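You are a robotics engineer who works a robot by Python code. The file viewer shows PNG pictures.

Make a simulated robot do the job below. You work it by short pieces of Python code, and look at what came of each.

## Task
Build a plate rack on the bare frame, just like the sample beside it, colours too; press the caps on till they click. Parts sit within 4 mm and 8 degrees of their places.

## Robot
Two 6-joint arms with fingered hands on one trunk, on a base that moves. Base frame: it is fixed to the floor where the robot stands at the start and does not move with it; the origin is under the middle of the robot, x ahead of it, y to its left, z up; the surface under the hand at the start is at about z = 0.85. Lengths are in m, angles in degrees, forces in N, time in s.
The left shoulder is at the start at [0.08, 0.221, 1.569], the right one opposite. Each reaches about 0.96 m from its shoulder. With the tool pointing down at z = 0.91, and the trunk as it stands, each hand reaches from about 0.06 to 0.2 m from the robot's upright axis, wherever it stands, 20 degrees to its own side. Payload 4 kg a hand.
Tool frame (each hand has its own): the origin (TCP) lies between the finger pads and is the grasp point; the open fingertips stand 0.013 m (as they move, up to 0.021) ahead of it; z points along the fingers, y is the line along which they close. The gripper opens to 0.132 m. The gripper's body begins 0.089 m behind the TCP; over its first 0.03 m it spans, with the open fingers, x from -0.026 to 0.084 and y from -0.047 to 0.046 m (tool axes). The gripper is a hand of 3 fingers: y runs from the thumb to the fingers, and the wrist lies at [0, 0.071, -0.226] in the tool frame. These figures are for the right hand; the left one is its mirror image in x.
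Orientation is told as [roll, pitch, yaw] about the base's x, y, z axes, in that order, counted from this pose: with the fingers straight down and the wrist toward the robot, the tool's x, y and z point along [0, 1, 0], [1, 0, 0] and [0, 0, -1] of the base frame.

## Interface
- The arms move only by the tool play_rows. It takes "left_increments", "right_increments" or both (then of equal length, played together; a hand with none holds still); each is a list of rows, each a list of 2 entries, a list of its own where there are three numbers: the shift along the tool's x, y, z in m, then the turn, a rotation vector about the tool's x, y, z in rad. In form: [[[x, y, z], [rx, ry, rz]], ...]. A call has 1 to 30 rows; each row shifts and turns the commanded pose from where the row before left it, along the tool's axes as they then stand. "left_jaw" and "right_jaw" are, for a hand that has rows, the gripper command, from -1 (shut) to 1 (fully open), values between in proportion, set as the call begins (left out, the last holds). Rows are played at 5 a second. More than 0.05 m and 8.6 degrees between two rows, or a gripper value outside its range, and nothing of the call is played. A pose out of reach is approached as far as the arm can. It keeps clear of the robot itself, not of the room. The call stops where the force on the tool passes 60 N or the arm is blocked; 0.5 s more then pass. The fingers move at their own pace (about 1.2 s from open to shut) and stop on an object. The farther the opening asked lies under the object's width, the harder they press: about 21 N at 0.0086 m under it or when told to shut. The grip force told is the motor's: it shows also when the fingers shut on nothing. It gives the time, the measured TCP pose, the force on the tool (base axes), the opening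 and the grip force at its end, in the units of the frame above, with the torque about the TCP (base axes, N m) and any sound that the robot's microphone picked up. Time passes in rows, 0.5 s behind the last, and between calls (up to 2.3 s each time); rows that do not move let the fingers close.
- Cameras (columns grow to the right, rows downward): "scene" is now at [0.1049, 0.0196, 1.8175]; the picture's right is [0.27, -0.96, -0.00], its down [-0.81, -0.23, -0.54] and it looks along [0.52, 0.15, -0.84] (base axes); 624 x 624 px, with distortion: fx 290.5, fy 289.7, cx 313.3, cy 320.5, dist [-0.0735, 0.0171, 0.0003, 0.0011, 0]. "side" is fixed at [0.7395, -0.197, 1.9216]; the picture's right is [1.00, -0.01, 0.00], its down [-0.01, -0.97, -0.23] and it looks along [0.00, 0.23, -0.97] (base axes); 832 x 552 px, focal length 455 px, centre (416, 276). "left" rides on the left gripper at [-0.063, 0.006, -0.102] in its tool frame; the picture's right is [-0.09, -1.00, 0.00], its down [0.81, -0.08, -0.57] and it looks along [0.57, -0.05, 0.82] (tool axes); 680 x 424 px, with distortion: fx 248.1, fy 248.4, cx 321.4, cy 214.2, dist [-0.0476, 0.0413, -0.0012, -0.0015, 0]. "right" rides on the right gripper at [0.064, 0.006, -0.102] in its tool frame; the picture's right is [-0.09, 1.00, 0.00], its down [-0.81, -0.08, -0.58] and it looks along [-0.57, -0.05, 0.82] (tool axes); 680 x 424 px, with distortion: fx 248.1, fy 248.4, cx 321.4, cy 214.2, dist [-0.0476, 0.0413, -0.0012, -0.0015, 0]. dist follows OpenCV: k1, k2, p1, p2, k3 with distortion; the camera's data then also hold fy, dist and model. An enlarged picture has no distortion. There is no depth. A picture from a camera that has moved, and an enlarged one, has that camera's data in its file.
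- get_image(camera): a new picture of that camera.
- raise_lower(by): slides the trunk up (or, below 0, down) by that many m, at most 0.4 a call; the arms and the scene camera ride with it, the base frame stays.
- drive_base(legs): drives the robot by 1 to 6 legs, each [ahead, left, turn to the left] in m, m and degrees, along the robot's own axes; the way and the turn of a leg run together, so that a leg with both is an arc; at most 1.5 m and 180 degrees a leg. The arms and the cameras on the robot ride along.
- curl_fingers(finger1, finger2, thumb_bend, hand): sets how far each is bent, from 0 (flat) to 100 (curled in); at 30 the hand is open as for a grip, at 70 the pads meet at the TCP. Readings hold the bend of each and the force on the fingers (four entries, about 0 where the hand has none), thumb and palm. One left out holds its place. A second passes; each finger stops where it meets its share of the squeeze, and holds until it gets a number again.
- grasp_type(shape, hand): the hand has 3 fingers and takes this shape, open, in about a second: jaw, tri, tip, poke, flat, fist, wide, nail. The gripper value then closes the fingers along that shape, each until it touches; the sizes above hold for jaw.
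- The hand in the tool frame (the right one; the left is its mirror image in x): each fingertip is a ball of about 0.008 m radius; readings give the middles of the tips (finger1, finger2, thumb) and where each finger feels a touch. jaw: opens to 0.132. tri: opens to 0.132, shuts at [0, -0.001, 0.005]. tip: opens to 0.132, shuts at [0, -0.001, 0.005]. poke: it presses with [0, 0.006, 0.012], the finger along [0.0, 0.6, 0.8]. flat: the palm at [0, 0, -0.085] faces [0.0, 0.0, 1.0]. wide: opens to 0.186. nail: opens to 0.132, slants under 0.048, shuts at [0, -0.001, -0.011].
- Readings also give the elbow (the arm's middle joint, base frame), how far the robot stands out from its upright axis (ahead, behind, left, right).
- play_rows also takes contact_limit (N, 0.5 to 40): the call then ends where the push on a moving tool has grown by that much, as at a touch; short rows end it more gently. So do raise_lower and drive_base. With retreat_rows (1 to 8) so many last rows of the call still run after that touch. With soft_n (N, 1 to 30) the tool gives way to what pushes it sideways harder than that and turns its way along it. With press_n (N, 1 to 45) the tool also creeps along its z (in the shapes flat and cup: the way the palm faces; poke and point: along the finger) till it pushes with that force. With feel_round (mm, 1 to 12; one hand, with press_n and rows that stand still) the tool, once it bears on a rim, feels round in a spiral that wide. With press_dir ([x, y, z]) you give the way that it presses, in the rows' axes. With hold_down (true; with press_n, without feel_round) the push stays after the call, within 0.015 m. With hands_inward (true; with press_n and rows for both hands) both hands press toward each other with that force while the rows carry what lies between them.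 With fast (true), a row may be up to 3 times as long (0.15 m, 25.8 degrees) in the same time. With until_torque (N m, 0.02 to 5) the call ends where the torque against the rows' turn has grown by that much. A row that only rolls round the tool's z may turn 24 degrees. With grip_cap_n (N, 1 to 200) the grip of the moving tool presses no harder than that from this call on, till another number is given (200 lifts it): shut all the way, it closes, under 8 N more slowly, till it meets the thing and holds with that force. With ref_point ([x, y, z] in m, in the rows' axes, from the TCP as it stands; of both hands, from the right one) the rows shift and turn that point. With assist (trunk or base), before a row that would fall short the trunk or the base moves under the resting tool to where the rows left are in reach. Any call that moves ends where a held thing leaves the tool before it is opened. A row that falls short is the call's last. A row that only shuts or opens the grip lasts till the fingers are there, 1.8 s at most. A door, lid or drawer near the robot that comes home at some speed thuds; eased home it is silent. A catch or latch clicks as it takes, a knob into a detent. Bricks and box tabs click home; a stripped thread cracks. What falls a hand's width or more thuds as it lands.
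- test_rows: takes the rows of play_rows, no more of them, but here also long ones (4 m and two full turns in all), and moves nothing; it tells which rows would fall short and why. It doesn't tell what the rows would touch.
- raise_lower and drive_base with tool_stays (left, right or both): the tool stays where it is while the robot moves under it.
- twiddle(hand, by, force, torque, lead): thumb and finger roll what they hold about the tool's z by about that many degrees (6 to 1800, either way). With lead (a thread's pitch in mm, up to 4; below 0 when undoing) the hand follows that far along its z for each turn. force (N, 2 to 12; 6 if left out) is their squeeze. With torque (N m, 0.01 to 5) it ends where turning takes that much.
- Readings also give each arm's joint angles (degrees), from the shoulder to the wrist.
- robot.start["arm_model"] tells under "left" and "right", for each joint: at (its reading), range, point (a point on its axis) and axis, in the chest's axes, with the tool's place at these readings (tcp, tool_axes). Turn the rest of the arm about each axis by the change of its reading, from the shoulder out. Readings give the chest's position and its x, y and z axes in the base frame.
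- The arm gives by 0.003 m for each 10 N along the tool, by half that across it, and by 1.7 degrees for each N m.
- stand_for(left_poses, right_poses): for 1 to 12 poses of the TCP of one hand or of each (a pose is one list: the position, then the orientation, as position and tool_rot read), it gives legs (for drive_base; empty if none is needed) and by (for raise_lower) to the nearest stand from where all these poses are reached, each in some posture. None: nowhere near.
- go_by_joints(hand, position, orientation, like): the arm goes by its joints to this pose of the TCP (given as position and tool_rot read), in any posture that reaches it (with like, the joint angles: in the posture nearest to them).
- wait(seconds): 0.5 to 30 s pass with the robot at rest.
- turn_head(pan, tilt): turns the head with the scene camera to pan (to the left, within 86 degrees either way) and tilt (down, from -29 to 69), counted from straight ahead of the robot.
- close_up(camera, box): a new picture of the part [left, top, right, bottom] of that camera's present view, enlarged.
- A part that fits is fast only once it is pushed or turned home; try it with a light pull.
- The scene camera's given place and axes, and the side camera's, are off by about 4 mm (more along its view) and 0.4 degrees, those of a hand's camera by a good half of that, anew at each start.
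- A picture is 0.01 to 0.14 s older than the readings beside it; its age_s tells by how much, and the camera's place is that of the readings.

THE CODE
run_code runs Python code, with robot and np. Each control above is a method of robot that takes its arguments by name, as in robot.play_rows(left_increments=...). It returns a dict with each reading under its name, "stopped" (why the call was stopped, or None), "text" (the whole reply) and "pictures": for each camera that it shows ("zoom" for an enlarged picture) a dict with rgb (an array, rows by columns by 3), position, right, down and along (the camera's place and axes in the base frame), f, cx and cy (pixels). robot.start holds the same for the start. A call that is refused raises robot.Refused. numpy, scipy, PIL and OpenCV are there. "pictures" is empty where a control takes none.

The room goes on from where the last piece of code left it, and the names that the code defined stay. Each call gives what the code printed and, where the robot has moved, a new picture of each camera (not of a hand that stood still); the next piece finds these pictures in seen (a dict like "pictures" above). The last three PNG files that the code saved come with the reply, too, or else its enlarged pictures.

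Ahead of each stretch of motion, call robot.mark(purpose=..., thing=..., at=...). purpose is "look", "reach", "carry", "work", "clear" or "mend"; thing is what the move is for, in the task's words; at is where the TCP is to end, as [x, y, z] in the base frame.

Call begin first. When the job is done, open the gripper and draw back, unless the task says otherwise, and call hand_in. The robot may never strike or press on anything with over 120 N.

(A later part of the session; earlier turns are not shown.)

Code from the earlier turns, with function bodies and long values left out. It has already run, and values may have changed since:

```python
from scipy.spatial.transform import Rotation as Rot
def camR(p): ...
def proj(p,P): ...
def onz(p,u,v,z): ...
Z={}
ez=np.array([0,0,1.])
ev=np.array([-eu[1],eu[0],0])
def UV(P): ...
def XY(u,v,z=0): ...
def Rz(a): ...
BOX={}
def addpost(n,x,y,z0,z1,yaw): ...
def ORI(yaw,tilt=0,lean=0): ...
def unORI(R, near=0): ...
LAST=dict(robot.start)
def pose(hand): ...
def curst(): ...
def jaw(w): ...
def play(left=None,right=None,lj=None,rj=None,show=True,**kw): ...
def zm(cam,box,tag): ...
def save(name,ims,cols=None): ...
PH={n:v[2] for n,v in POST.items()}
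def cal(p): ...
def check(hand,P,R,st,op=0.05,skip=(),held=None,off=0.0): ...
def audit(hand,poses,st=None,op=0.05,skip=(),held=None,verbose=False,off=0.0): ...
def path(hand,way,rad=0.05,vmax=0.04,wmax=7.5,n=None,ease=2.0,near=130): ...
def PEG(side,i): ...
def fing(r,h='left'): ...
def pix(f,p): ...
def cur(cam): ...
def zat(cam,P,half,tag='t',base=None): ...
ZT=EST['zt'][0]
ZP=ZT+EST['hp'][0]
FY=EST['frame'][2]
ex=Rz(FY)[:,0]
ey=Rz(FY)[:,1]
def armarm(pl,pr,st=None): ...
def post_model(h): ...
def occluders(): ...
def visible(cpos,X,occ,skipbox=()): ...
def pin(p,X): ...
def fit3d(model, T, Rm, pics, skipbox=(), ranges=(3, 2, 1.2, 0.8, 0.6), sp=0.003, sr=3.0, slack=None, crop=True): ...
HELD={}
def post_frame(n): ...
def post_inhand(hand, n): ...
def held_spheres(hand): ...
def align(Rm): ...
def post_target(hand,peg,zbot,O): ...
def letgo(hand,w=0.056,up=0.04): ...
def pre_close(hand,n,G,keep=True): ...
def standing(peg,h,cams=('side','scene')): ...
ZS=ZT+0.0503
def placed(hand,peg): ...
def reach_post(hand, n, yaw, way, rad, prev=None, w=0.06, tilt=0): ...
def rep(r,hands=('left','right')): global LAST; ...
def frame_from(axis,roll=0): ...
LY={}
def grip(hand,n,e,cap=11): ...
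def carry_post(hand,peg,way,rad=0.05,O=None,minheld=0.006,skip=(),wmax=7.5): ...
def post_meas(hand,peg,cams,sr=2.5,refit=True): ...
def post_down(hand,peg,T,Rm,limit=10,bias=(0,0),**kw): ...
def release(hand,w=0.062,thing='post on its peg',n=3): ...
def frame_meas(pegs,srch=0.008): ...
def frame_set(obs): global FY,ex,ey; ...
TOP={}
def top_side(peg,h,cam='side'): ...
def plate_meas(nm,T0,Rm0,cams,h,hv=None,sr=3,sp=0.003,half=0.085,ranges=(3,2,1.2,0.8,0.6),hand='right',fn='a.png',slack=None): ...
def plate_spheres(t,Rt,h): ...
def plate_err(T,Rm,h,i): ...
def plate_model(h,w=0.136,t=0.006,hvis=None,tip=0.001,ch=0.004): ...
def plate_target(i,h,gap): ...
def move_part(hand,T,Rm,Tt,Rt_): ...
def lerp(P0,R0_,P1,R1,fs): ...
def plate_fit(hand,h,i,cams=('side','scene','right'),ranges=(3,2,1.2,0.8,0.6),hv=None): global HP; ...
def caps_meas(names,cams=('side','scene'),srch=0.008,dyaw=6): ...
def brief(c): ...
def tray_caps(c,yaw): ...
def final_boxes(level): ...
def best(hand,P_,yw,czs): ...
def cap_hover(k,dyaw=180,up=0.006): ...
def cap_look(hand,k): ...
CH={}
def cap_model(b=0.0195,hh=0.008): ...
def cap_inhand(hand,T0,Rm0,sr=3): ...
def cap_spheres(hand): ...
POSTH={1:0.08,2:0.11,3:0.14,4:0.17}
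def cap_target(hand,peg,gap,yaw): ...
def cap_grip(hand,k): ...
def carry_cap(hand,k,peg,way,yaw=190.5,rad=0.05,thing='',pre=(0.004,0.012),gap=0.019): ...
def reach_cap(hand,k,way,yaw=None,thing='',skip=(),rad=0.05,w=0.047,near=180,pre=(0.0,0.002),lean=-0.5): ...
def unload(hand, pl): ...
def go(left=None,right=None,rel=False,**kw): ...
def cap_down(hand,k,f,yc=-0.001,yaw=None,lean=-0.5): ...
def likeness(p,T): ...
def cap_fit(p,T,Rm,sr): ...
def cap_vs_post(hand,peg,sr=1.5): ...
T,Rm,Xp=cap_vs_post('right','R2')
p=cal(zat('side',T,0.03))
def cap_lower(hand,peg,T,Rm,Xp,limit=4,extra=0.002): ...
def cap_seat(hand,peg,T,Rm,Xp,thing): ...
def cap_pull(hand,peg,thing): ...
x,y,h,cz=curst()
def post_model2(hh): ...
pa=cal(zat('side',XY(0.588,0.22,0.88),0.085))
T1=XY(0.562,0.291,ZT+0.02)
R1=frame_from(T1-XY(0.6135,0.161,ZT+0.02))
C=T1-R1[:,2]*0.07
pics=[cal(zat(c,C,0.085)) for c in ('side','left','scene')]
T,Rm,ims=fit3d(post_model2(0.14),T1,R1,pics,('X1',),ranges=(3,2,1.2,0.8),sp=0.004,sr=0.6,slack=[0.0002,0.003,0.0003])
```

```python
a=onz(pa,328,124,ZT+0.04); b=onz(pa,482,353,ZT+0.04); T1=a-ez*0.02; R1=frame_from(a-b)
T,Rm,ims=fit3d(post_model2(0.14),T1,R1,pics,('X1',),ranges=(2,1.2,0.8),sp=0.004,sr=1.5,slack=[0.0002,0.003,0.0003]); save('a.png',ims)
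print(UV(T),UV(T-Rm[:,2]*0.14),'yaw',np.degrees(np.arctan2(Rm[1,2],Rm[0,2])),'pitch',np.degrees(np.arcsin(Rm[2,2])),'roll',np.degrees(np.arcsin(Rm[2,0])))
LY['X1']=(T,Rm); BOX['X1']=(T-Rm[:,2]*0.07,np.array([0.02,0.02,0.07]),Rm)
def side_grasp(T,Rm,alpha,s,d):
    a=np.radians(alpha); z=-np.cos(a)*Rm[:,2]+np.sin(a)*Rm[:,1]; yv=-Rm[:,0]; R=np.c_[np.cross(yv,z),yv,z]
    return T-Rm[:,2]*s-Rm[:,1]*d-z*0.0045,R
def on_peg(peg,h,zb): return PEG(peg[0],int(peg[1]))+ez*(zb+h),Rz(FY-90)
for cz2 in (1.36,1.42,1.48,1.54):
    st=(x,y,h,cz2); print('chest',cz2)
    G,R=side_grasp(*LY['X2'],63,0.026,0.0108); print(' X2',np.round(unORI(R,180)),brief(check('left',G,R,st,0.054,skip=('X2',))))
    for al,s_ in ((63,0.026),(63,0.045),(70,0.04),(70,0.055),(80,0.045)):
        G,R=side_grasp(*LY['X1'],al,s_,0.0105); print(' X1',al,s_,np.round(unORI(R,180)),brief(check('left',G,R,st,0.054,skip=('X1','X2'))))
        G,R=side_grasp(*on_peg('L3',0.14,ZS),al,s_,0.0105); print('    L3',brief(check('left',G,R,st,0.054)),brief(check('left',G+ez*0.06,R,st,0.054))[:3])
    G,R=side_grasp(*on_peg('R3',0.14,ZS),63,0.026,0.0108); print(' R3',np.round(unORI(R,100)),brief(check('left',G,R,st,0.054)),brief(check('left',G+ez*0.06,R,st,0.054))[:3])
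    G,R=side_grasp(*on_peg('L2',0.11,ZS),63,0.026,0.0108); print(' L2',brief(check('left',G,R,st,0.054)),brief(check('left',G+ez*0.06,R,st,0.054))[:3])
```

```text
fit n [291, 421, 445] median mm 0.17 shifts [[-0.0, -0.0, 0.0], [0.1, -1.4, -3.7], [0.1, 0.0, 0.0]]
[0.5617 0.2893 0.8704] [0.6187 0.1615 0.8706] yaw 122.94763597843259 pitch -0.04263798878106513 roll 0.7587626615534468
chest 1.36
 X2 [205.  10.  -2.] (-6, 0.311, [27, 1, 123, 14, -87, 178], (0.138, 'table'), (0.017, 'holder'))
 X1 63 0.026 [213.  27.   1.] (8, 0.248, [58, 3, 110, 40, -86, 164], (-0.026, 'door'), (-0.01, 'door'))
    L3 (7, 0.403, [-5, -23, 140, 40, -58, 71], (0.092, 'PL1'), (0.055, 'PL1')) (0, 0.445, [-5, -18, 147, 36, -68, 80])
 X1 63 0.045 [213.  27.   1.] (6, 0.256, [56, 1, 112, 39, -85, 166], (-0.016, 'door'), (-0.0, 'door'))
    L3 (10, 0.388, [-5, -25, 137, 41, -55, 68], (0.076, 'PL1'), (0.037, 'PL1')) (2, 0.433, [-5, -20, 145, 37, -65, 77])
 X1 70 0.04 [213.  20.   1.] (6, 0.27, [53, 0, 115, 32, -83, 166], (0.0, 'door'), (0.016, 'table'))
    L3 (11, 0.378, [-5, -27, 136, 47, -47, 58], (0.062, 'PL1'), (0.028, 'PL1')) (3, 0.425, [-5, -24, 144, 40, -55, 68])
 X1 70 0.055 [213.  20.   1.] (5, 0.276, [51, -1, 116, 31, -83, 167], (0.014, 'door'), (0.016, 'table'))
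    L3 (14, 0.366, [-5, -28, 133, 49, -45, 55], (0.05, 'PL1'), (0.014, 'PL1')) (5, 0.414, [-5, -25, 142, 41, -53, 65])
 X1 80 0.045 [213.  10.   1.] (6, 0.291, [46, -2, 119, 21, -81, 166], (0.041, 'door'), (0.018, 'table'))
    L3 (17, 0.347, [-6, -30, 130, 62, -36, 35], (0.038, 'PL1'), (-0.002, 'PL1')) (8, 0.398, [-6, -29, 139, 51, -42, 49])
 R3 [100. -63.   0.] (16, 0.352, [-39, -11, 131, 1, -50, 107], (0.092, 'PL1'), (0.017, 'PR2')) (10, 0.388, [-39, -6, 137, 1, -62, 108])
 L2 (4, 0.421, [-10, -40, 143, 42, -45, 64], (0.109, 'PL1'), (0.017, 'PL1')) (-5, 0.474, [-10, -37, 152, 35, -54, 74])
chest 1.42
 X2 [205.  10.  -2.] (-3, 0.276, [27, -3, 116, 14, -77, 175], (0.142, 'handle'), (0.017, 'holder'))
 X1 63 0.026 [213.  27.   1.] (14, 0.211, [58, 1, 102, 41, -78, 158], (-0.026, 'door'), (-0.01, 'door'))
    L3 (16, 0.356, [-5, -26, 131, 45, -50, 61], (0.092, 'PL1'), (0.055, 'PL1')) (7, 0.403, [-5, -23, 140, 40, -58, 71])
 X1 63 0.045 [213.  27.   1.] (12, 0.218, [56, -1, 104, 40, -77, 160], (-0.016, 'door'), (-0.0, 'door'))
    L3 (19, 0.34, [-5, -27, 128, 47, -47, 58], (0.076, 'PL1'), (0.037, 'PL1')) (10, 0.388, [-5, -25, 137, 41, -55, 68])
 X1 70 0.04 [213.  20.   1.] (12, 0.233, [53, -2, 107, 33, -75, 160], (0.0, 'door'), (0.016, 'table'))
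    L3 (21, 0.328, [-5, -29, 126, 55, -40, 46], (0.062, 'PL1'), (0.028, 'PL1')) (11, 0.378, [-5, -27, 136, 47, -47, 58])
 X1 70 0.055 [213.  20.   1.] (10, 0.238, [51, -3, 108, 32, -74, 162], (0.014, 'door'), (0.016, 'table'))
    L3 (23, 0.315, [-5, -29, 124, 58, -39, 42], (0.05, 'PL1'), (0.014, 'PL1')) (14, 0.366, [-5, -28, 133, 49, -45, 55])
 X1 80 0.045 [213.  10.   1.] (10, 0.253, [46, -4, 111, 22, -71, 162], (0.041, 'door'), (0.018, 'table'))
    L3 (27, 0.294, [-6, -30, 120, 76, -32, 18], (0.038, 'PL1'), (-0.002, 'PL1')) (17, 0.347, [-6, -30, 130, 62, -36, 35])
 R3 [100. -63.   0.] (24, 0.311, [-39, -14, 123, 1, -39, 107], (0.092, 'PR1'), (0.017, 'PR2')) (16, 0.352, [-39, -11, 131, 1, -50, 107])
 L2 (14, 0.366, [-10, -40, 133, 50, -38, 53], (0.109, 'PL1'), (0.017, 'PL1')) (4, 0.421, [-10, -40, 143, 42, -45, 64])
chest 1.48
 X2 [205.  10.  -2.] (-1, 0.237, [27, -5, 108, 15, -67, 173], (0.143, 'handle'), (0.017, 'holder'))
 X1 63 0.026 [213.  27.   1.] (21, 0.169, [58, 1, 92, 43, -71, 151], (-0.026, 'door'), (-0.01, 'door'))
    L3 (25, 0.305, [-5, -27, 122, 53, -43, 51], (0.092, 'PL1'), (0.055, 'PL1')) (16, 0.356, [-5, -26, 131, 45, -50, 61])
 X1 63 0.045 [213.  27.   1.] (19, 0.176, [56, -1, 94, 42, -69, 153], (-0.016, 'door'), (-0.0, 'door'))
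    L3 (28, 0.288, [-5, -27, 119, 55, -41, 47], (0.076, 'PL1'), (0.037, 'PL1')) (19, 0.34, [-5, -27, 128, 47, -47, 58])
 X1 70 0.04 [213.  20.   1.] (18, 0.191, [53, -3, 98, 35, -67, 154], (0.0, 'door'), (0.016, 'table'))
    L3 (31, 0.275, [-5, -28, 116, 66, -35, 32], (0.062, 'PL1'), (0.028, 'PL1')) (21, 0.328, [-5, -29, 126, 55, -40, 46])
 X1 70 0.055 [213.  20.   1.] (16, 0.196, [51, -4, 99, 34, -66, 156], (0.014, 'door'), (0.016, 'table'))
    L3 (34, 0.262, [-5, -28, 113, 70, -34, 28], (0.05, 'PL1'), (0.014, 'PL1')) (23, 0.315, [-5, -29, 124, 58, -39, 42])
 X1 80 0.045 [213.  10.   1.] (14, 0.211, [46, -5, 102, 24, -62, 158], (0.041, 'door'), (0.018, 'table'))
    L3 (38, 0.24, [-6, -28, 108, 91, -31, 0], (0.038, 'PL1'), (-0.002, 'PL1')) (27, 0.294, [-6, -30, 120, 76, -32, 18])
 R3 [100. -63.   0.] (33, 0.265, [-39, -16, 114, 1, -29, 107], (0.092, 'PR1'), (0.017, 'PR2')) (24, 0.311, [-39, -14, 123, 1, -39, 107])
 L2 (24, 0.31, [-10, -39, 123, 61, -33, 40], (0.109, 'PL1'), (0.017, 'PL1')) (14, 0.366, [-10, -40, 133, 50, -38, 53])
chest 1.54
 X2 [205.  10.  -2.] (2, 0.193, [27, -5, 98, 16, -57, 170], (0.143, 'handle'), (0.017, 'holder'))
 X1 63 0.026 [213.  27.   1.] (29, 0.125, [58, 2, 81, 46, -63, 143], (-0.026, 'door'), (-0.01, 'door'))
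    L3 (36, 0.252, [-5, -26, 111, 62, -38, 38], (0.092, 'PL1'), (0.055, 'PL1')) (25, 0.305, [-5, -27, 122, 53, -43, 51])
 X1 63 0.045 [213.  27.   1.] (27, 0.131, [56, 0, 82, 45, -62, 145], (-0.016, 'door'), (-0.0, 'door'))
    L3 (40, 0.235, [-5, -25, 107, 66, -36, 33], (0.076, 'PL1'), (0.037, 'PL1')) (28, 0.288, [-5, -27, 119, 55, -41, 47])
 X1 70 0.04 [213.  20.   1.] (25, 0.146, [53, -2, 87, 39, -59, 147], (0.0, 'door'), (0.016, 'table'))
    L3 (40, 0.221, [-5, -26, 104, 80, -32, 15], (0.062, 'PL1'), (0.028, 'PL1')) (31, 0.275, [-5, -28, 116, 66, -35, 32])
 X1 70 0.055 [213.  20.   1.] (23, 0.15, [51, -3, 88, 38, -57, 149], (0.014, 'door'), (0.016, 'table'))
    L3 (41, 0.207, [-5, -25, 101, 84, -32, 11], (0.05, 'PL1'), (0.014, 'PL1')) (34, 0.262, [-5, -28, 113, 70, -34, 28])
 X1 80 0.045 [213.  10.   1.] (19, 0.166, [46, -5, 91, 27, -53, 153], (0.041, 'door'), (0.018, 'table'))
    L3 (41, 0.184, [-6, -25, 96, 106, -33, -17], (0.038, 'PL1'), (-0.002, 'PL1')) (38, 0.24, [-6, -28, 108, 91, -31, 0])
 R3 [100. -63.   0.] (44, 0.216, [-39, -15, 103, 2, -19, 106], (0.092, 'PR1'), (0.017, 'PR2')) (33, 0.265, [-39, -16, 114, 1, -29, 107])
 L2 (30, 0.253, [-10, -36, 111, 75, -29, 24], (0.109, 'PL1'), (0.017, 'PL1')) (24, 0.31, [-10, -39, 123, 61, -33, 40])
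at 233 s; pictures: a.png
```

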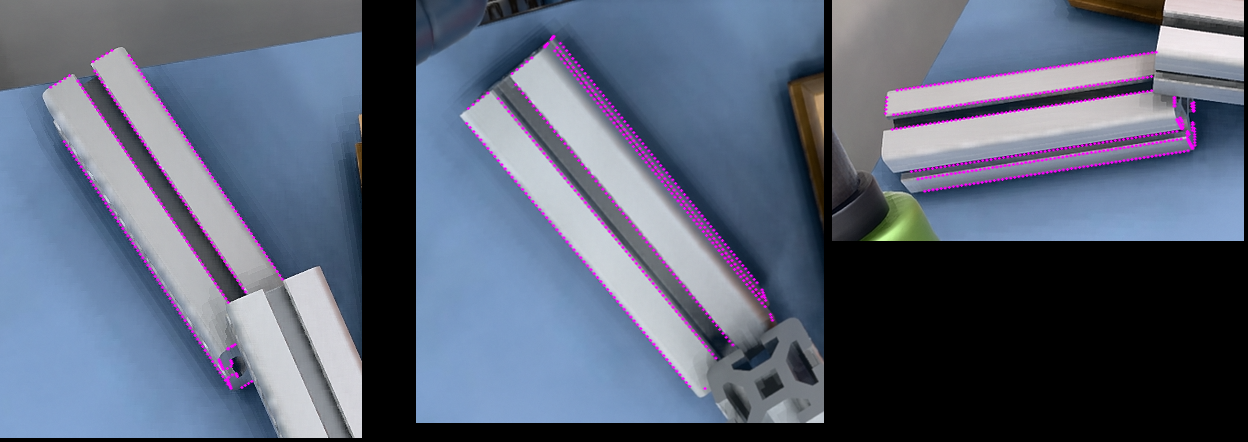

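```python
CZ=1.425; st=(x,y,h,CZ); dz=CZ-cz
def yawed(G,R,dy): return G,Rz(dy)@R
for al,d_ in ((63,0.0108),(60,0.011)):
  for dy in (0,-4,-7):
    G,R=yawed(*side_grasp(*LY['X2'],al,0.028,d_),dy); print(al,dy,brief(check('left',G,R,st,0.054,skip=('X2',))),brief(check('left',G+ez*0.04,R,st,0.054))[:3])
for al,s_ in ((74,0.04),(76,0.036),(78,0.036),(78,0.04)):
    G,R=side_grasp(*LY['X1'],al,s_,0.0105); print(' X1',al,s_,brief(check('left',G,R,st,0.054,skip=('X1','X2'))),brief(check('left',*side_grasp(*on_peg('L3',0.14,ZS),al,s_,0.0105),st,0.054)))
pl_=[side_grasp(*on_peg('R3',0.14,ZS+z_),63,0.028,0.0108) for z_ in (0,0.07)]
res=[]
for u in (0.68,0.74,0.8,0.86):
 for v in (-0.32,-0.38,-0.44):
  for z in (1.04,1.08,1.12):
   for yw in (160,175,190):
    for tl in (0,):
     for ln in (0,-15,15):
      P=XY(u,v,z); R=ORI(yw,tl,ln); c=check('right',P,R,st,0.047)
      if c['ok'] and c['m']>6:
        d=armarm(pl_,[(P,R)],st); res.append((round(min(d,c['arm'][0],c['hand'][0]),3),u,v,z,yw,ln,c['m'],d,c['arm'],c['hand']))
res.sort(reverse=True)
for r_ in res[:10]: print(r_)
```

```text
63 0 (-3, 0.273, [27, -3, 115, 14, -76, 175], (0.143, 'handle'), (0.017, 'holder')) (-5, 0.297, [27, -1, 120, 14, -82, 177])
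63 -4 (1, 0.27, [28, -3, 115, 17, -77, 171], (0.141, 'handle'), (0.017, 'X1')) (-1, 0.294, [28, -1, 120, 16, -83, 173])
63 -7 (4, 0.268, [28, -2, 114, 19, -78, 168], (0.139, 'handle'), (0.016, 'X1')) (2, 0.292, [28, 0, 119, 18, -84, 170])
60 0 (-3, 0.27, [29, -3, 115, 17, -76, 175], (0.136, 'handle'), (0.017, 'holder')) (-5, 0.294, [29, -1, 120, 17, -83, 177])
60 -4 (1, 0.267, [29, -2, 114, 20, -77, 171], (0.134, 'handle'), (0.016, 'X1')) (-1, 0.291, [29, 0, 119, 20, -84, 173])
60 -7 (4, 0.264, [30, -2, 114, 22, -78, 168], (0.132, 'handle'), (0.016, 'X1')) (2, 0.288, [30, 0, 118, 22, -85, 170])
 X1 74 0.04 (12, 0.238, [51, -3, 108, 29, -73, 160], (0.014, 'door'), (0.017, 'table')) (24, 0.313, [-6, -29, 123, 63, -36, 35], (0.053, 'PL1'), (0.019, 'PL1'))
 X1 76 0.036 (12, 0.241, [50, -3, 109, 27, -72, 160], (0.017, 'door'), (0.018, 'table')) (24, 0.31, [-6, -30, 123, 66, -35, 31], (0.051, 'PL1'), (0.017, 'PL1'))
 X1 78 0.036 (12, 0.244, [49, -4, 109, 25, -72, 160], (0.025, 'door'), (0.018, 'table')) (25, 0.304, [-6, -30, 122, 70, -33, 25], (0.047, 'PL1'), (0.012, 'PL1'))
 X1 78 0.04 (11, 0.245, [48, -4, 110, 25, -71, 161], (0.029, 'door'), (0.018, 'table')) (26, 0.301, [-6, -30, 121, 71, -33, 24], (0.044, 'PL1'), (0.008, 'PL1'))
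(0.073, 0.86, -0.44, 1.12, 160, -15, 15, 0.083, (0.08, 's2'), (0.073, 'sill'))
(0.066, 0.86, -0.44, 1.08, 160, -15, 17, 0.08, (0.066, 's2'), (0.072, 'sill'))
(0.065, 0.68, -0.44, 1.12, 160, 15, 13, 0.092, (0.127, 's2'), (0.065, 's6'))
(0.063, 0.74, -0.38, 1.12, 175, 15, 8, 0.063, (0.105, 's2'), (0.071, 's6'))
(0.059, 0.8, -0.38, 1.12, 175, 15, 9, 0.059, (0.072, 's2'), (0.072, 's6'))
(0.059, 0.74, -0.38, 1.12, 160, 0, 9, 0.059, (0.064, 's2'), (0.072, 's6'))
(0.058, 0.86, -0.38, 1.12, 175, -15, 8, 0.058, (0.085, 's2'), (0.066, 'sill'))
(0.057, 0.86, -0.38, 1.12, 160, -15, 14, 0.057, (0.087, 's2'), (0.073, 'sill'))
(0.056, 0.86, -0.44, 1.04, 160, -15, 18, 0.079, (0.056, 's2'), (0.066, 's6'))
(0.056, 0.74, -0.44, 1.12, 160, 0, 10, 0.092, (0.056, 's2'), (0.057, 's6'))
at 233 s; pictures: none, as the robot has not moved
```

```python
P,R=pose('right'); robot.mark(purpose='clear',thing='green cap on its post',at=(P+ez*0.07).tolist())
r=play(right=[(P-ez*0.001,R)],rj=jaw(0.047)); fing(r,'right')
assert max(r['right_finger forces'])<1
r=rep(robot.raise_lower(by=0.068))
st=curst()
def mis(T,Rm,al,s,d,dy):
    G,R=side_grasp(T,Rm,al,s,d); tip=G+R[:,2]*0.0045; R=Rot.from_rotvec(-Rm[:,1]*np.radians(dy)).as_matrix()@R; return tip-R[:,2]*0.0045,R
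G,RG=mis(*LY['X2'],63,0.028,0.0108,-7); oG=tuple(unORI(RG,190)); print(oG,brief(check('left',G,RG,st,0.056,skip=('X2',))))
P,R=pose('left'); up=-RG[:,2]
pl=path('left',[(XY(0.622,0.22,1.02),(188,0,0)),(G+up*0.06,(oG[0]-2,oG[1],oG[2])),(G+up*0.012,oG)],rad=0.05,n=12,ease=3,near=170)
Pr,Rr=pose('right')
pr=path('right',[(XY(0.72,-0.34,1.125),(180,0,0)),(XY(0.80,-0.42,1.125),(168,0,0))],rad=0.06,n=12,ease=3,near=180)
audit('left',pl,op=0.056); audit('right',pr,op=0.047); print(armarm(pl,pr),armarm(pl_,pr[-1:]))
```

```text
t 234.0 stop: None | chest z 1.3608
  right [ 0.6292 -0.1438  1.0237] ori [187.5   0.2  -1.2] F [-0.3, 0.9, -0.2] M [0.0, 0.0, 0.01] w 0.0462 g 0.0 q [ -35   12  131  -22 -108 -159]
  bend [56.0, 56.0, 56.0] ff [0.0, 0.1, 0.0, 0.0, 0.1, 0.0] tips [[0.0115, 0.0302, 0.0051], [-0.0125, 0.0304, 0.0047], [-0.0004, -0.032, 0.0044]] touch None
t 235.6 stop: None | chest z 1.4281
  left [0.5689 0.4143 1.1123] ori [170.  -29.9   0. ] F [0.2, -0.6, 0.0] M [0.01, 0.0, 0.0] w 0.062 g 0.1 q [ 42  11 130  21 -96 121]
  right [ 0.6298 -0.1417  1.0909] ori [187.5   0.2  -1.2] F [-0.3, 0.4, 0.1] M [0.0, -0.03, -0.01] w 0.0473 g 0.1 q [ -35   12  131  -22 -108 -158]
(np.float64(198.71571492290497), np.float64(10.343720998927834), np.float64(-4.100061033619505)) (3, 0.261, [28, -1, 113, 18, -79, 169], (0.139, 'handle'), (0.015, 'holder'))
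left {'n': 12, 'bad': [], 'spare': 0.267, 'm': (3, 9, [29, 1, 116, 19, -85, 169]), 'arm': (0.073, 'door', 0), 'hand': (0.005, 'X2', 10)}
right {'n': 12, 'bad': [], 'spare': 0.217, 'm': (7, 0, [-34, 13, 130, -22, -108, -159]), 'arm': (0.044, 's2', 11), 'hand': (0.06, 'PR2', 0)}
0.266 0.073
at 236 s; pictures: scene, right, left, side
```

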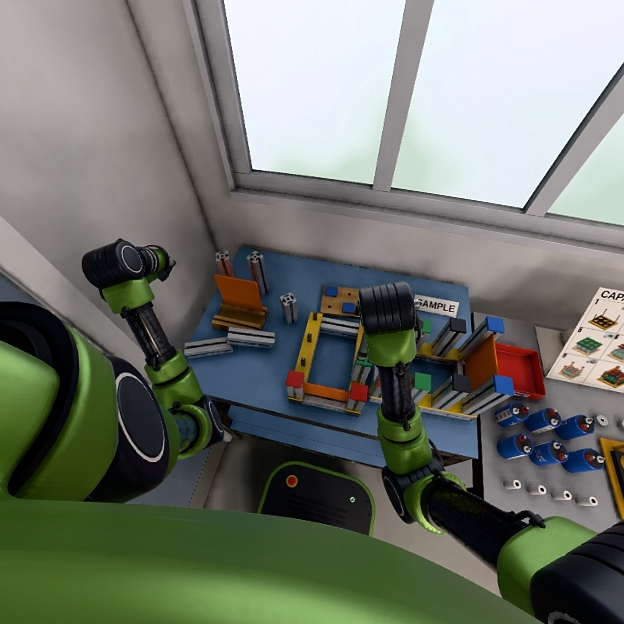

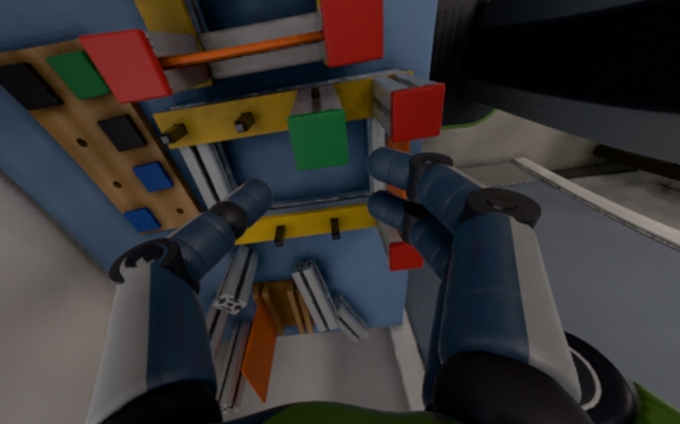

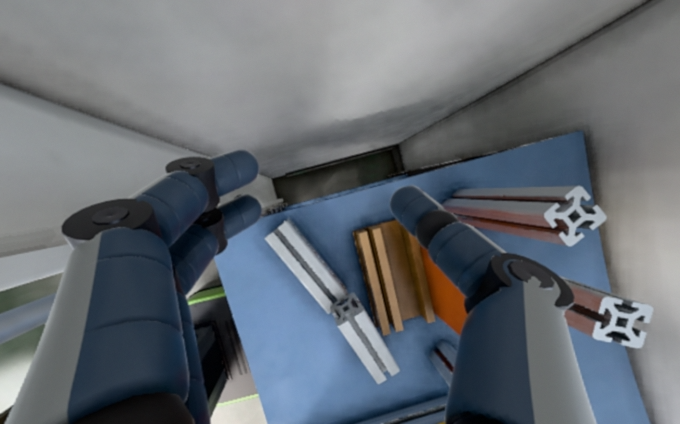

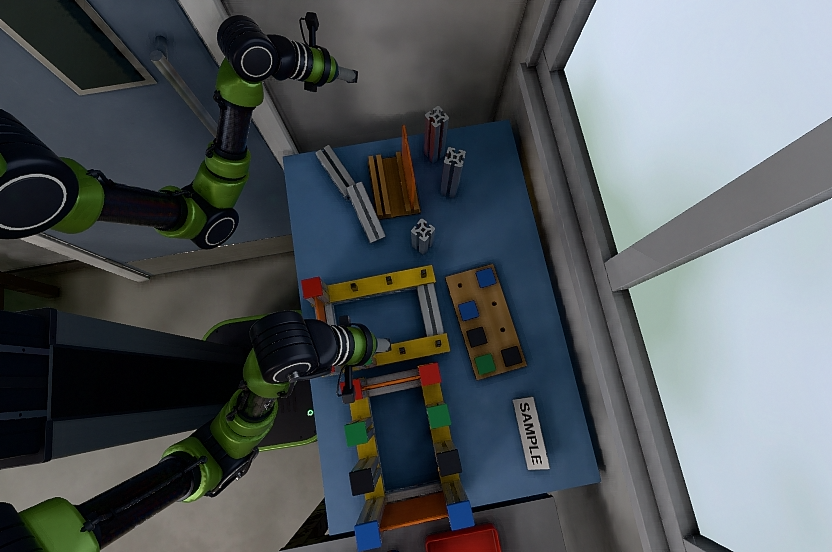

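```python
robot.mark(purpose='mend',thing='fallen 14 cm post: reach for it',at=G.tolist())
r=go(left=pl,right=pr); fing(r)
def lying_look(hand,nm,cams=None,ranges=(3,2,1.2,0.8,0.6),sr=1.0,TR=None):
    T,Rm=TR or LY[nm]; pics=[cal(zm(hand,[130,60,550,322],'t'))]+[cal(zat(c,T-Rm[:,2]*0.07,0.085)) for c in (cams or [])]
    T,Rm,ims=fit3d(post_model2(0.14),T,Rm,pics,(nm,),ranges=ranges,sr=sr,sp=0.003,slack=[1e-5 if not cams else 0.003]+[0.0003]*len(cams or [])); save('a.png',ims)
    P,R=pose(hand); tips=P+np.array(LAST[hand+'_fingertips'])@R.T
    print('  tips in post frame (side,up,from top) mm',np.round((tips-T)@Rm*np.array([1,-1,-1])*1e3,1).tolist()); return T,Rm
T,Rm=lying_look('left','X2')
```

```text
t 238.8 stop: None | chest z 1.4287
  left [0.6054 0.2358 0.9305] ori [198.7  10.2  -4.1] F [-0.3, -0.9, 0.4] M [0.0, -0.01, -0.07] w 0.062 g 0.2 q [ 28  -1 115  18 -81 169]
  right [ 0.8558 -0.2913  1.1251] ori [168.1  -0.5   0. ] F [0.1, -0.2, 0.8] M [-0.02, -0.03, 0.03] w 0.0473 g 0.0 q [  -6   32  105  -16  -99 -163]
  bend [51.0, 51.0, 51.0] ff [0.1, 0.1, 0.0, 0.0, 0.0, 0.0] tips [[-0.0122, 0.0388, 0.0052], [0.0128, 0.0392, 0.0048], [0.0005, -0.0399, 0.0042]] touch None
  fit n [435] median mm 0.12 shifts [[0.0, 0.0, -0.0]]
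  tips in post frame (side,up,from top) mm [[-39.3, 16.6, 7.5], [-42.4, 28.3, 29.4], [37.5, 23.8, 27.5]]
at 239 s; pictures: scene, right, left, side, a.png
```

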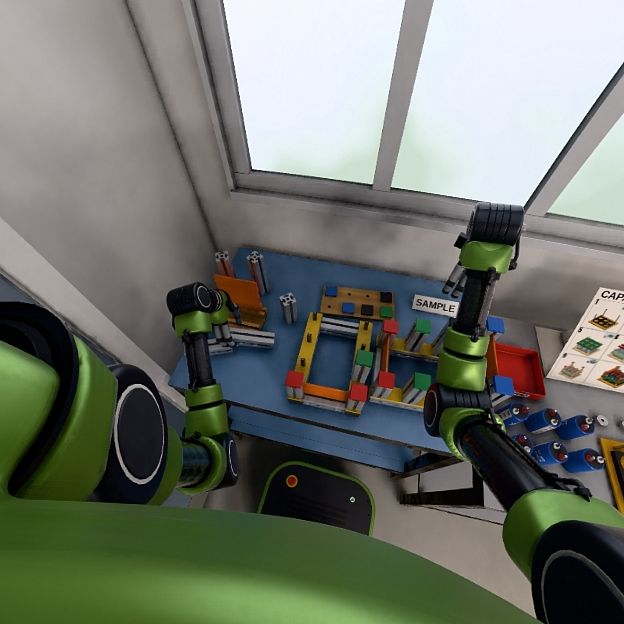

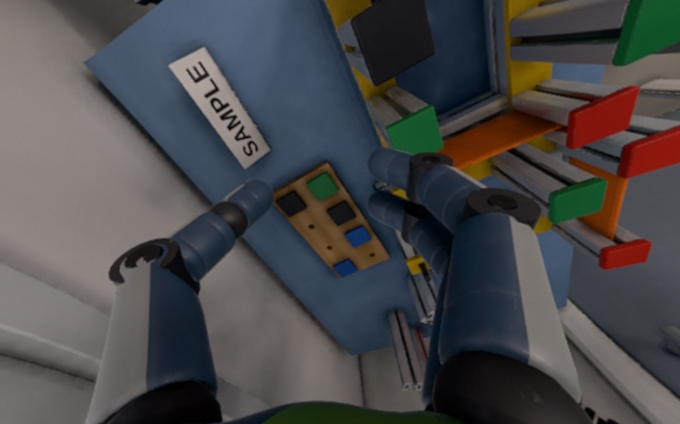

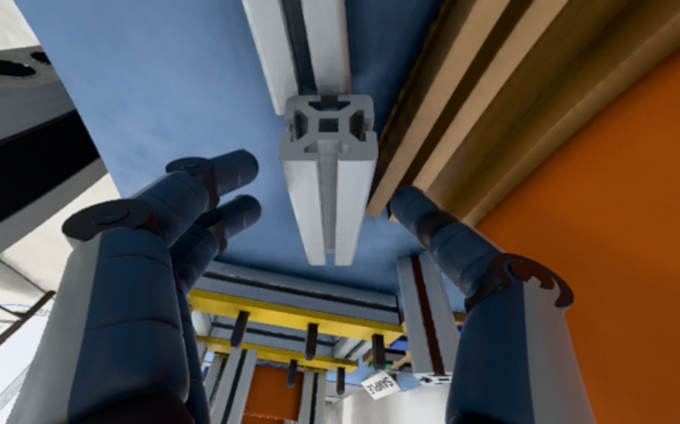

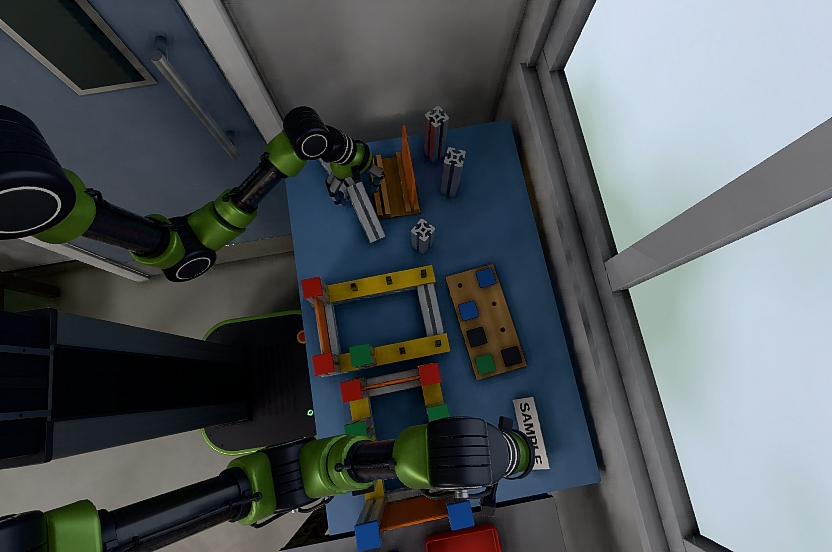

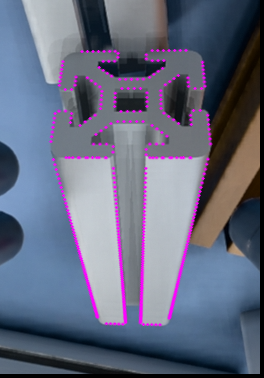

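```python
MO={'left':[],'right':[]}
for k,p in Z.items():
    if 'tool' in p: P_,R_=p['tool']; MO[p['cam']].append(np.r_[R_.T@(np.array(p['position'])-P_),Rot.from_matrix(R_.T@camR(p)).as_rotvec()])
for hnd in MO:
    p=cur(hnd); P_,R_=pose(hnd); MO[hnd].append(np.r_[R_.T@(np.array(p['position'])-P_),Rot.from_matrix(R_.T@camR(p)).as_rotvec()])
    a=np.unique(np.round(MO[hnd],5),axis=0); print(hnd,len(a)); print(a[:12]); print(a.mean(0),a.std(0))
```

```text
left 7
[[-0.064   0.0075 -0.1021 -0.464   0.5055 -1.6058]
 [-0.0633  0.0056 -0.1008 -0.4632  0.5088 -1.6039]
 [-0.0631  0.0047 -0.1052 -0.4628  0.5085 -1.6038]
 [-0.0631  0.0053 -0.1037 -0.4618  0.507  -1.6075]
 [-0.0628  0.0059 -0.1018 -0.4382  0.5313 -1.597 ]
 [-0.0623  0.0045 -0.103  -0.4639  0.5077 -1.6026]
 [-0.0612  0.0037 -0.1027 -0.4652  0.509  -1.6053]]
[-0.0628  0.0053 -0.1028 -0.4599  0.5111 -1.6037] [0.0008 0.0011 0.0013 0.0089 0.0083 0.0031]
right 4
[[ 0.0629  0.0067 -0.1019 -0.4639 -0.5066  1.6065]
 [ 0.0639  0.007  -0.1018 -0.4625 -0.5086  1.6037]
 [ 0.0641  0.0066 -0.104  -0.4628 -0.5036  1.6052]
 [ 0.0646  0.0046 -0.1025 -0.4646 -0.509   1.6047]]
[ 0.0639  0.0062 -0.1025 -0.4634 -0.5069  1.605 ] [0.0006 0.0009 0.0009 0.0008 0.0021 0.001 ]
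at 239 s; pictures: none, as the robot has not moved
```

```python
MNT={'left':np.array([-0.0630,0.0057,-0.1024]),'right':np.array([0.0638,0.0061,-0.1023])}
def cpose(hand,p):
    R=pose(hand)[1]; return np.array(p.get('raw',p)['position'])-R@MNT[hand],R
TIPN={'left':np.array([[-0.012,1,0.005],[0.012,1,0.005],[0,-1,0.004]]),'right':np.array([[0.012,1,0.005],[-0.012,1,0.005],[0,-1,0.004]])}
def tips_at(hand,P,R,yy=0.0265,yc=-0.0005): 
    t=TIPN[hand].copy(); t[:,1]=t[:,1]*yy+yc; return P+t@R.T
def lying_look(hand,nm,ranges=(3,2,1.2,0.8,0.6),sr=1.0,TR=None,hh=0.14):
    T,Rm=TR or LY[nm]; p=cal(zm(hand,[130,40,550,302],'t'))
    T,Rm,ims=fit3d(post_model2(hh),T,Rm,[p],(nm,),ranges=ranges,sr=sr,sp=0.003,slack=[1e-5]); save('a.png',ims)
    P,R=cpose(hand,p); q=(tips_at(hand,P,R)-T)@Rm*np.array([1,-1,-1])
    print('  shut tips in post frame (side,up,from top) mm',np.round(q*1e3,1).tolist()); return T,Rm,q
T,Rm,q=lying_look('left','X2')
def tip_shift(q,Rm,d,s):
    m=(q[0]+q[1])/4+q[2]/2; return Rm@(np.array([0-m[0],d-(q[0][1]+q[1][1])/2,s-m[2]])*np.array([1,-1,-1]))
e=tip_shift(q,Rm,0.0113,0.029); P,R=pose('left'); print(e)
r=go(left=[(P+e*f_,R) for f_ in (0.5,0.9,1)]); fing(r)
T,Rm,q=lying_look('left','X2')
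```

```text
fit n [437] median mm 0.11 shifts [[0.0, 0.0, -0.0]]
  shut tips in post frame (side,up,from top) mm [[-26.5, 15.4, 9.6], [-29.1, 26.4, 30.8], [24.9, 22.1, 26.0]]
[ 0.0021 -0.0021 -0.011 ]
t 240.0 stop: None | chest z 1.4287
  left [0.6083 0.2349 0.9203] ori [198.7  10.2  -4.1] F [-0.4, -0.2, -0.4] M [0.03, 0.03, 0.01] w 0.062 g 0.0 q [ 28  -1 114  18 -79 169]
  bend [51.0, 51.0, 51.0] ff [0.0, 0.0, 0.0, 0.0, 0.0, 0.0] tips [[-0.0122, 0.0388, 0.0052], [0.0128, 0.0392, 0.0048], [0.0005, -0.0399, 0.0042]] touch None
  fit n [438] median mm 0.09 shifts [[0.0, 0.0, 0.0]]
  shut tips in post frame (side,up,from top) mm [[-24.2, 6.8, 15.0], [-26.9, 17.7, 36.2], [27.1, 13.6, 31.5]]
at 240 s; pictures: scene, left, side, a.png
```

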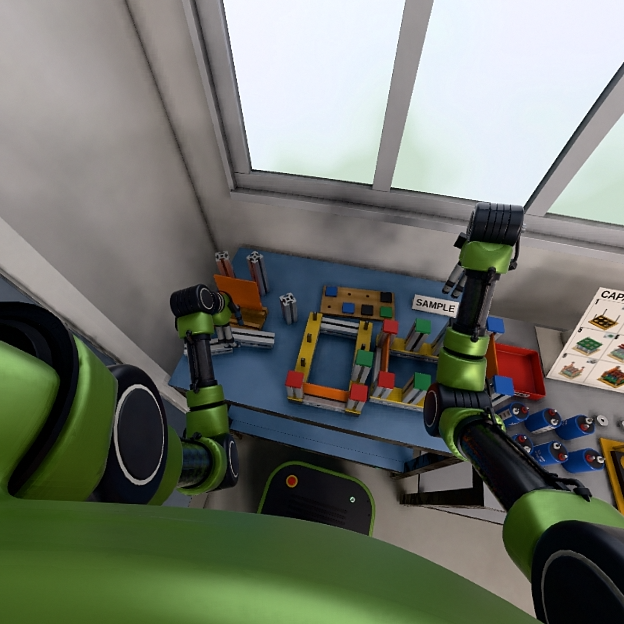

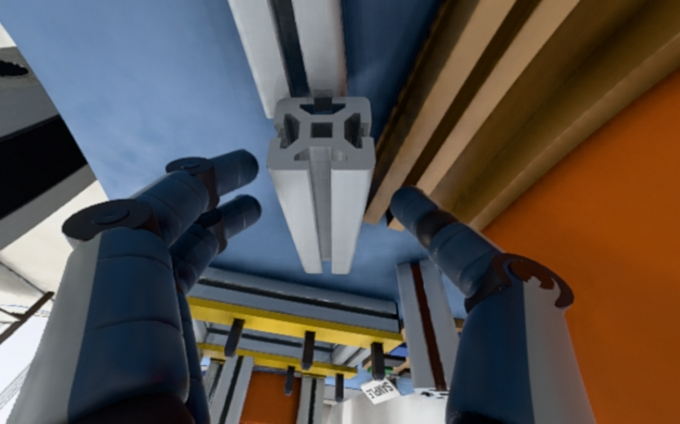

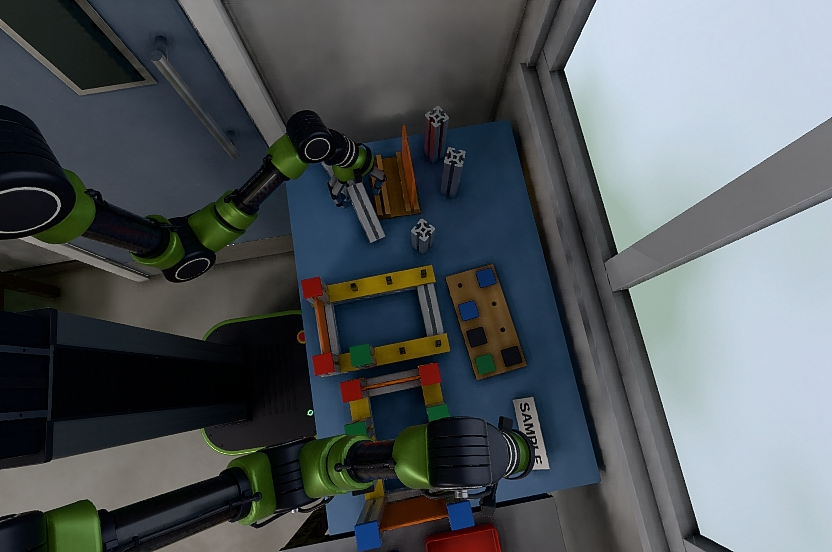

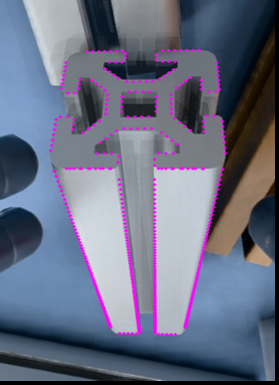

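```python
e=tip_shift(q,Rm,0.0113,0.0285); P,R=pose('left')
r=play(left=[(P+e,R)]*4,lj=-1,grip_cap_n=200); fing(r)
T,Rm,q=lying_look('left','X2',TR=(T,Rm),ranges=(5,3,2,1.2,0.8,0.6),sr=3)
P,R=cpose('left',Z['t']); PH['X2']=0.14; PH['X1']=0.14; HELD['left']=('X2',R.T@(T-P),R.T@Rm); print(HELD['left'])
```

```text
t 241.4 stop: None | chest z 1.4287
  left [0.6083 0.2352 0.9199] ori [198.7  10.2  -4.1] F [0.0, -0.1, 0.3] M [0.01, -0.03, -0.03] w 0.0378 g 21.0 q [ 28  -1 113  18 -79 169]
  bend [58.0, 59.0, 59.0] ff [1.1, 2.0, 0.0, 0.0, 2.9, 0.1] tips [[-0.0118, 0.0285, 0.0051], [0.0117, 0.0257, 0.0052], [0.0003, -0.0267, 0.004]] touch [[-0.0118, 0.0221, 0.0049], [0.0108, 0.0186, 0.0053], [0.001, -0.0205, 0.0038]]
  fit n [428] median mm 0.09 shifts [[0.0, 0.0, -0.0]]
  shut tips in post frame (side,up,from top) mm [[-25.1, 6.4, 14.7], [-27.6, 17.2, 35.9], [26.4, 13.1, 30.8]]
('X2', array([-0.0305,  0.0028,  0.0029]), array([[-0.103 , -0.4539, -0.8851],
       [-0.9937,  0.0078,  0.1116],
       [-0.0438,  0.891 , -0.4518]]))
at 241 s; pictures: scene, left, side, a.png
```

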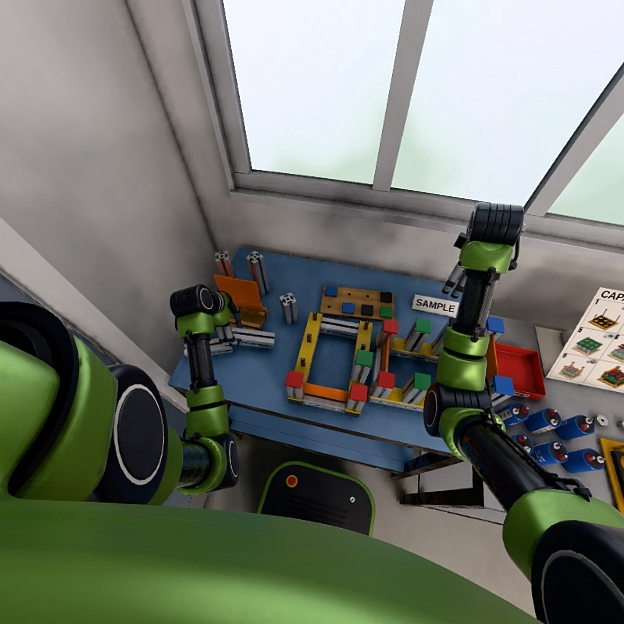

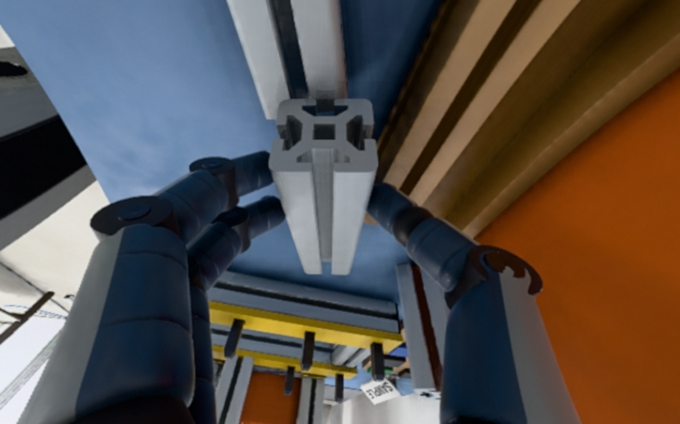

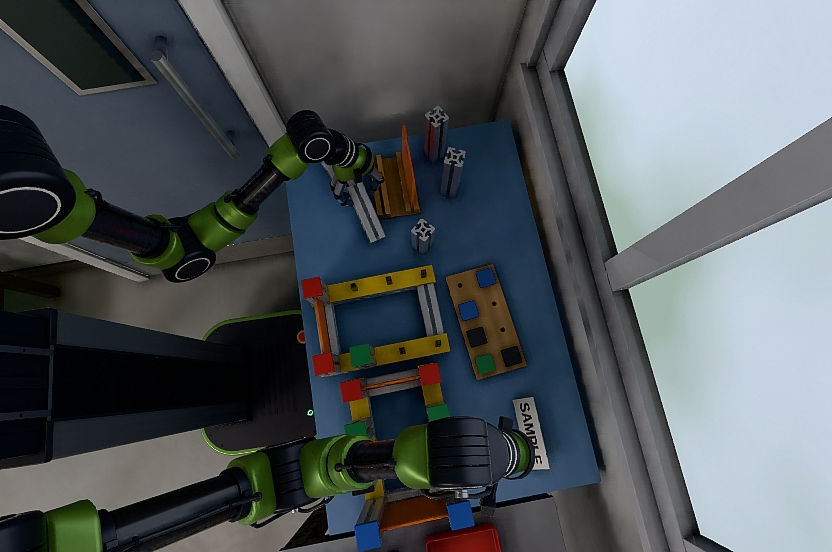

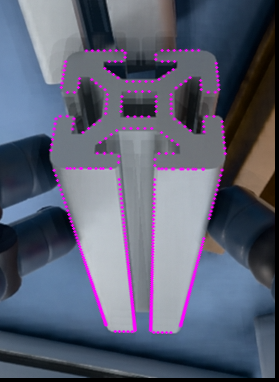

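```python
P,R=pose('left'); o0=tuple(unORI(R,190))
pl=[(P+ez*0.001,R)]+path('left',[(P+ez*0.02,(198,5,-4)),(P+ez*0.06-ev*0.012,(194,-10,-4))],rad=0.02,n=5,ease=1.5,near=190)
audit('left',pl[1:],op=0.038,skip=('X2',),held=held_spheres('left'))
robot.mark(purpose='carry',thing='fallen 14 cm post: stand it up and take it to its peg',at=(PEG('R',3)+ez*1.015).tolist())
r=go(left=pl); fing(r); BOX.pop('X2')
P,R=pose('left'); n,t,Rt=HELD['left']
T,Rm,q=lying_look('left','X2',TR=(P+R@t,R@Rt),ranges=(5,3,2,1.2,0.8,0.6),sr=5)
P,R=cpose('left',Z['t']); print(np.degrees(Rot.from_matrix(Rt.T@R.T@Rm).as_rotvec())); HELD['left']=('X2',R.T@(T-P),R.T@Rm)
```

```text
left {'n': 5, 'bad': [], 'spare': 0.267, 'm': (2, 1, [23, -1, 118, 10, -82, 170]), 'arm': (0.142, 'PL1', 4), 'hand': (0.025, 'holder', 0), 'held': (-0.009, 'holder', 0)}
t 243.3 stop: None | chest z 1.4287
  left [0.6095 0.223  0.9792] ori [193.9  -9.9  -4.1] F [0.0, 0.2, -2.0] M [0.05, 0.04, 0.0] w 0.0373 g 20.6 q [ 14  -1 124  -3 -86 168]
  bend [58.0, 60.0, 59.0] ff [9.5, 9.3, 0.0, 0.0, 18.8, 0.1] tips [[-0.012, 0.0267, 0.0049], [0.012, 0.0251, 0.0055], [0.0006, -0.0251, 0.002]] touch [[-0.0123, 0.0218, 0.0039], [0.0104, 0.0188, 0.0052], [-0.0001, -0.0186, 0.0028]]
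  fit n [436] median mm 0.08 shifts [[0.0, -0.0, 0.0]]
  shut tips in post frame (side,up,from top) mm [[-24.8, 5.6, 15.1], [-26.9, 17.2, 35.9], [26.9, 11.4, 30.8]]
[ 1.9605  0.1371 -1.5984]
at 243 s; pictures: scene, left, side, a.png
```

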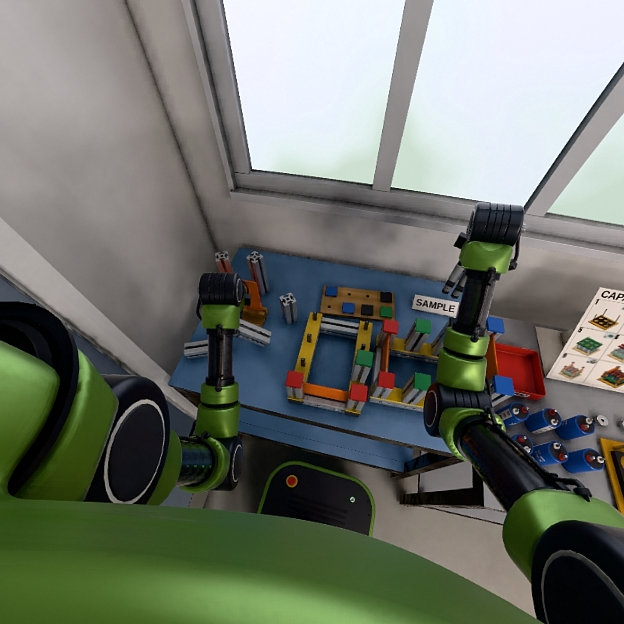

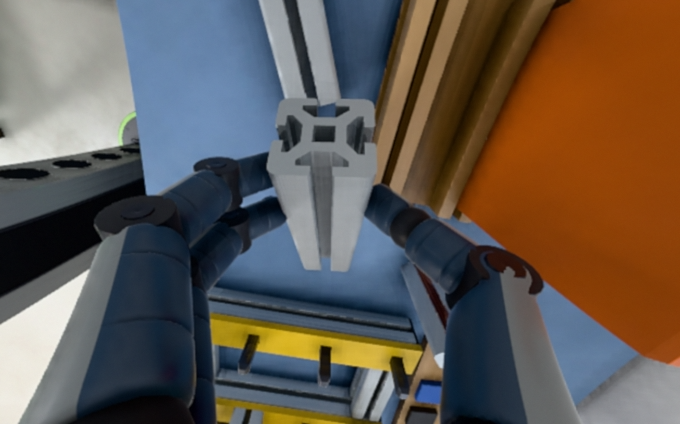

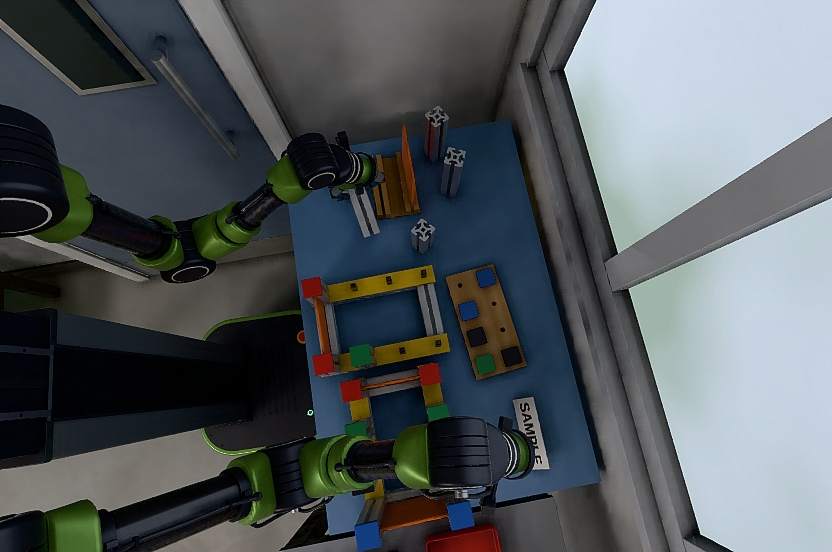

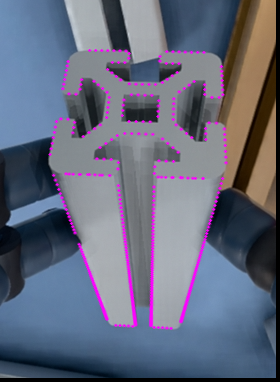

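```python
def post_meas(hand,peg,cams,sr=2.5,refit=True):
    n,t,Rt=HELD[hand]; h=PH[n]; p0=cur(hand); P,R=cpose(hand,p0); T=P+R@t; Rm=R@Rt
    pics=[cal(zat(c,T-ez*h/2*(1 if c not in('left','right') else 0.55),h/2*0.75+0.03)) for c in cams]
    p=pics[0]; P,R=cpose(hand,p); T=P+R@t
    T,Rm,_=fit3d(post_model(h),T,Rm,[p],(n,),ranges=(4,3,2,1.2,0.8),sr=3.0,slack=[1e-5]); print('  hand only: in tool',R.T@(T-P),'turned',np.round(np.degrees(Rot.from_matrix(Rt.T@R.T@Rm).as_rotvec()),1)); HELD[hand]=(n,R.T@(T-P),R.T@Rm)
    T,Rm,ims=fit3d(post_model(h),T,Rm,pics,(n,),sr=sr,slack=[0.003 if c==hand else 0.0002 for c in cams]); save('a.png',ims)
    B=T-Rm[:,2]*h; e=B-PEG(peg[0],int(peg[1]))-ez*ZP; a=np.degrees(Rot.from_matrix(align(Rm).T).as_rotvec())
    print('  bottom off along/across/up mm',np.round(np.array([e@ex,e@ey,e[2]])*1e3,2),'rot deg',np.round([a@ex,a@ey,a[2]],2))
    return T,Rm
def plan_post(hand,peg,way,O,rad=0.05,wmax=7.5,near=150):
    n=HELD[hand][0]; Ph,Rh=post_target(hand,peg,ZP+0.009,O); oh=tuple(unORI(Rh,O[0]))
    pl=path(hand,way(pose(hand)[0],Ph,oh)+[(Ph+ez*0.016,oh),(Ph,oh)],rad=rad,vmax=0.036,ease=3,wmax=wmax,near=near)
    o=audit(hand,pl[:-1],op=0.037,skip=(n,),held=held_spheres(hand)); print('  armarm',armarm(pl,[pose('right')]),np.round(oh,1)); return pl,o,Ph
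pl,o,Ph=plan_post('left','R3',lambda P,Ph,oh:[(XY(0.65,0.07,1.07),(165,-35,-4)),(XY(0.675,-0.09,1.105),(122,-56,-2))],(100.5,-61,0),near=190)
assert not o['bad'] and o['hand'][0]>0.01 and o['arm'][0]>0.02 and o['held'][0]>0.008
r=go(left=pl); fing(r)
T,Rm=post_meas('left','R3',['left','side','scene'])
```

```text
left {'n': 18, 'bad': [], 'spare': 0.314, 'm': (4, 0, [13, 0, 123, -4, -86, 168]), 'arm': (0.139, 'PL1', 2), 'hand': (0.048, 'PR2', 17), 'held': (0.006, 'holder', 0)}
  armarm 0.064 [ 90.3 -60.4 -12.8]
Traceback (most recent call last):
  File "code155", line 16, in <module>
    assert not o['bad'] and o['hand'][0]>0.01 and o['arm'][0]>0.02 and o['held'][0]>0.008
           ^^^^^^^^^^^^^^^^^^^^^^^^^^^^^^^^^^^^^^^^^^^^^^^^^^^^^^^^^^^^^^^^^^^^^^^^^^^^^^
AssertionError
at 243 s; pictures: none, as the robot has not moved
```

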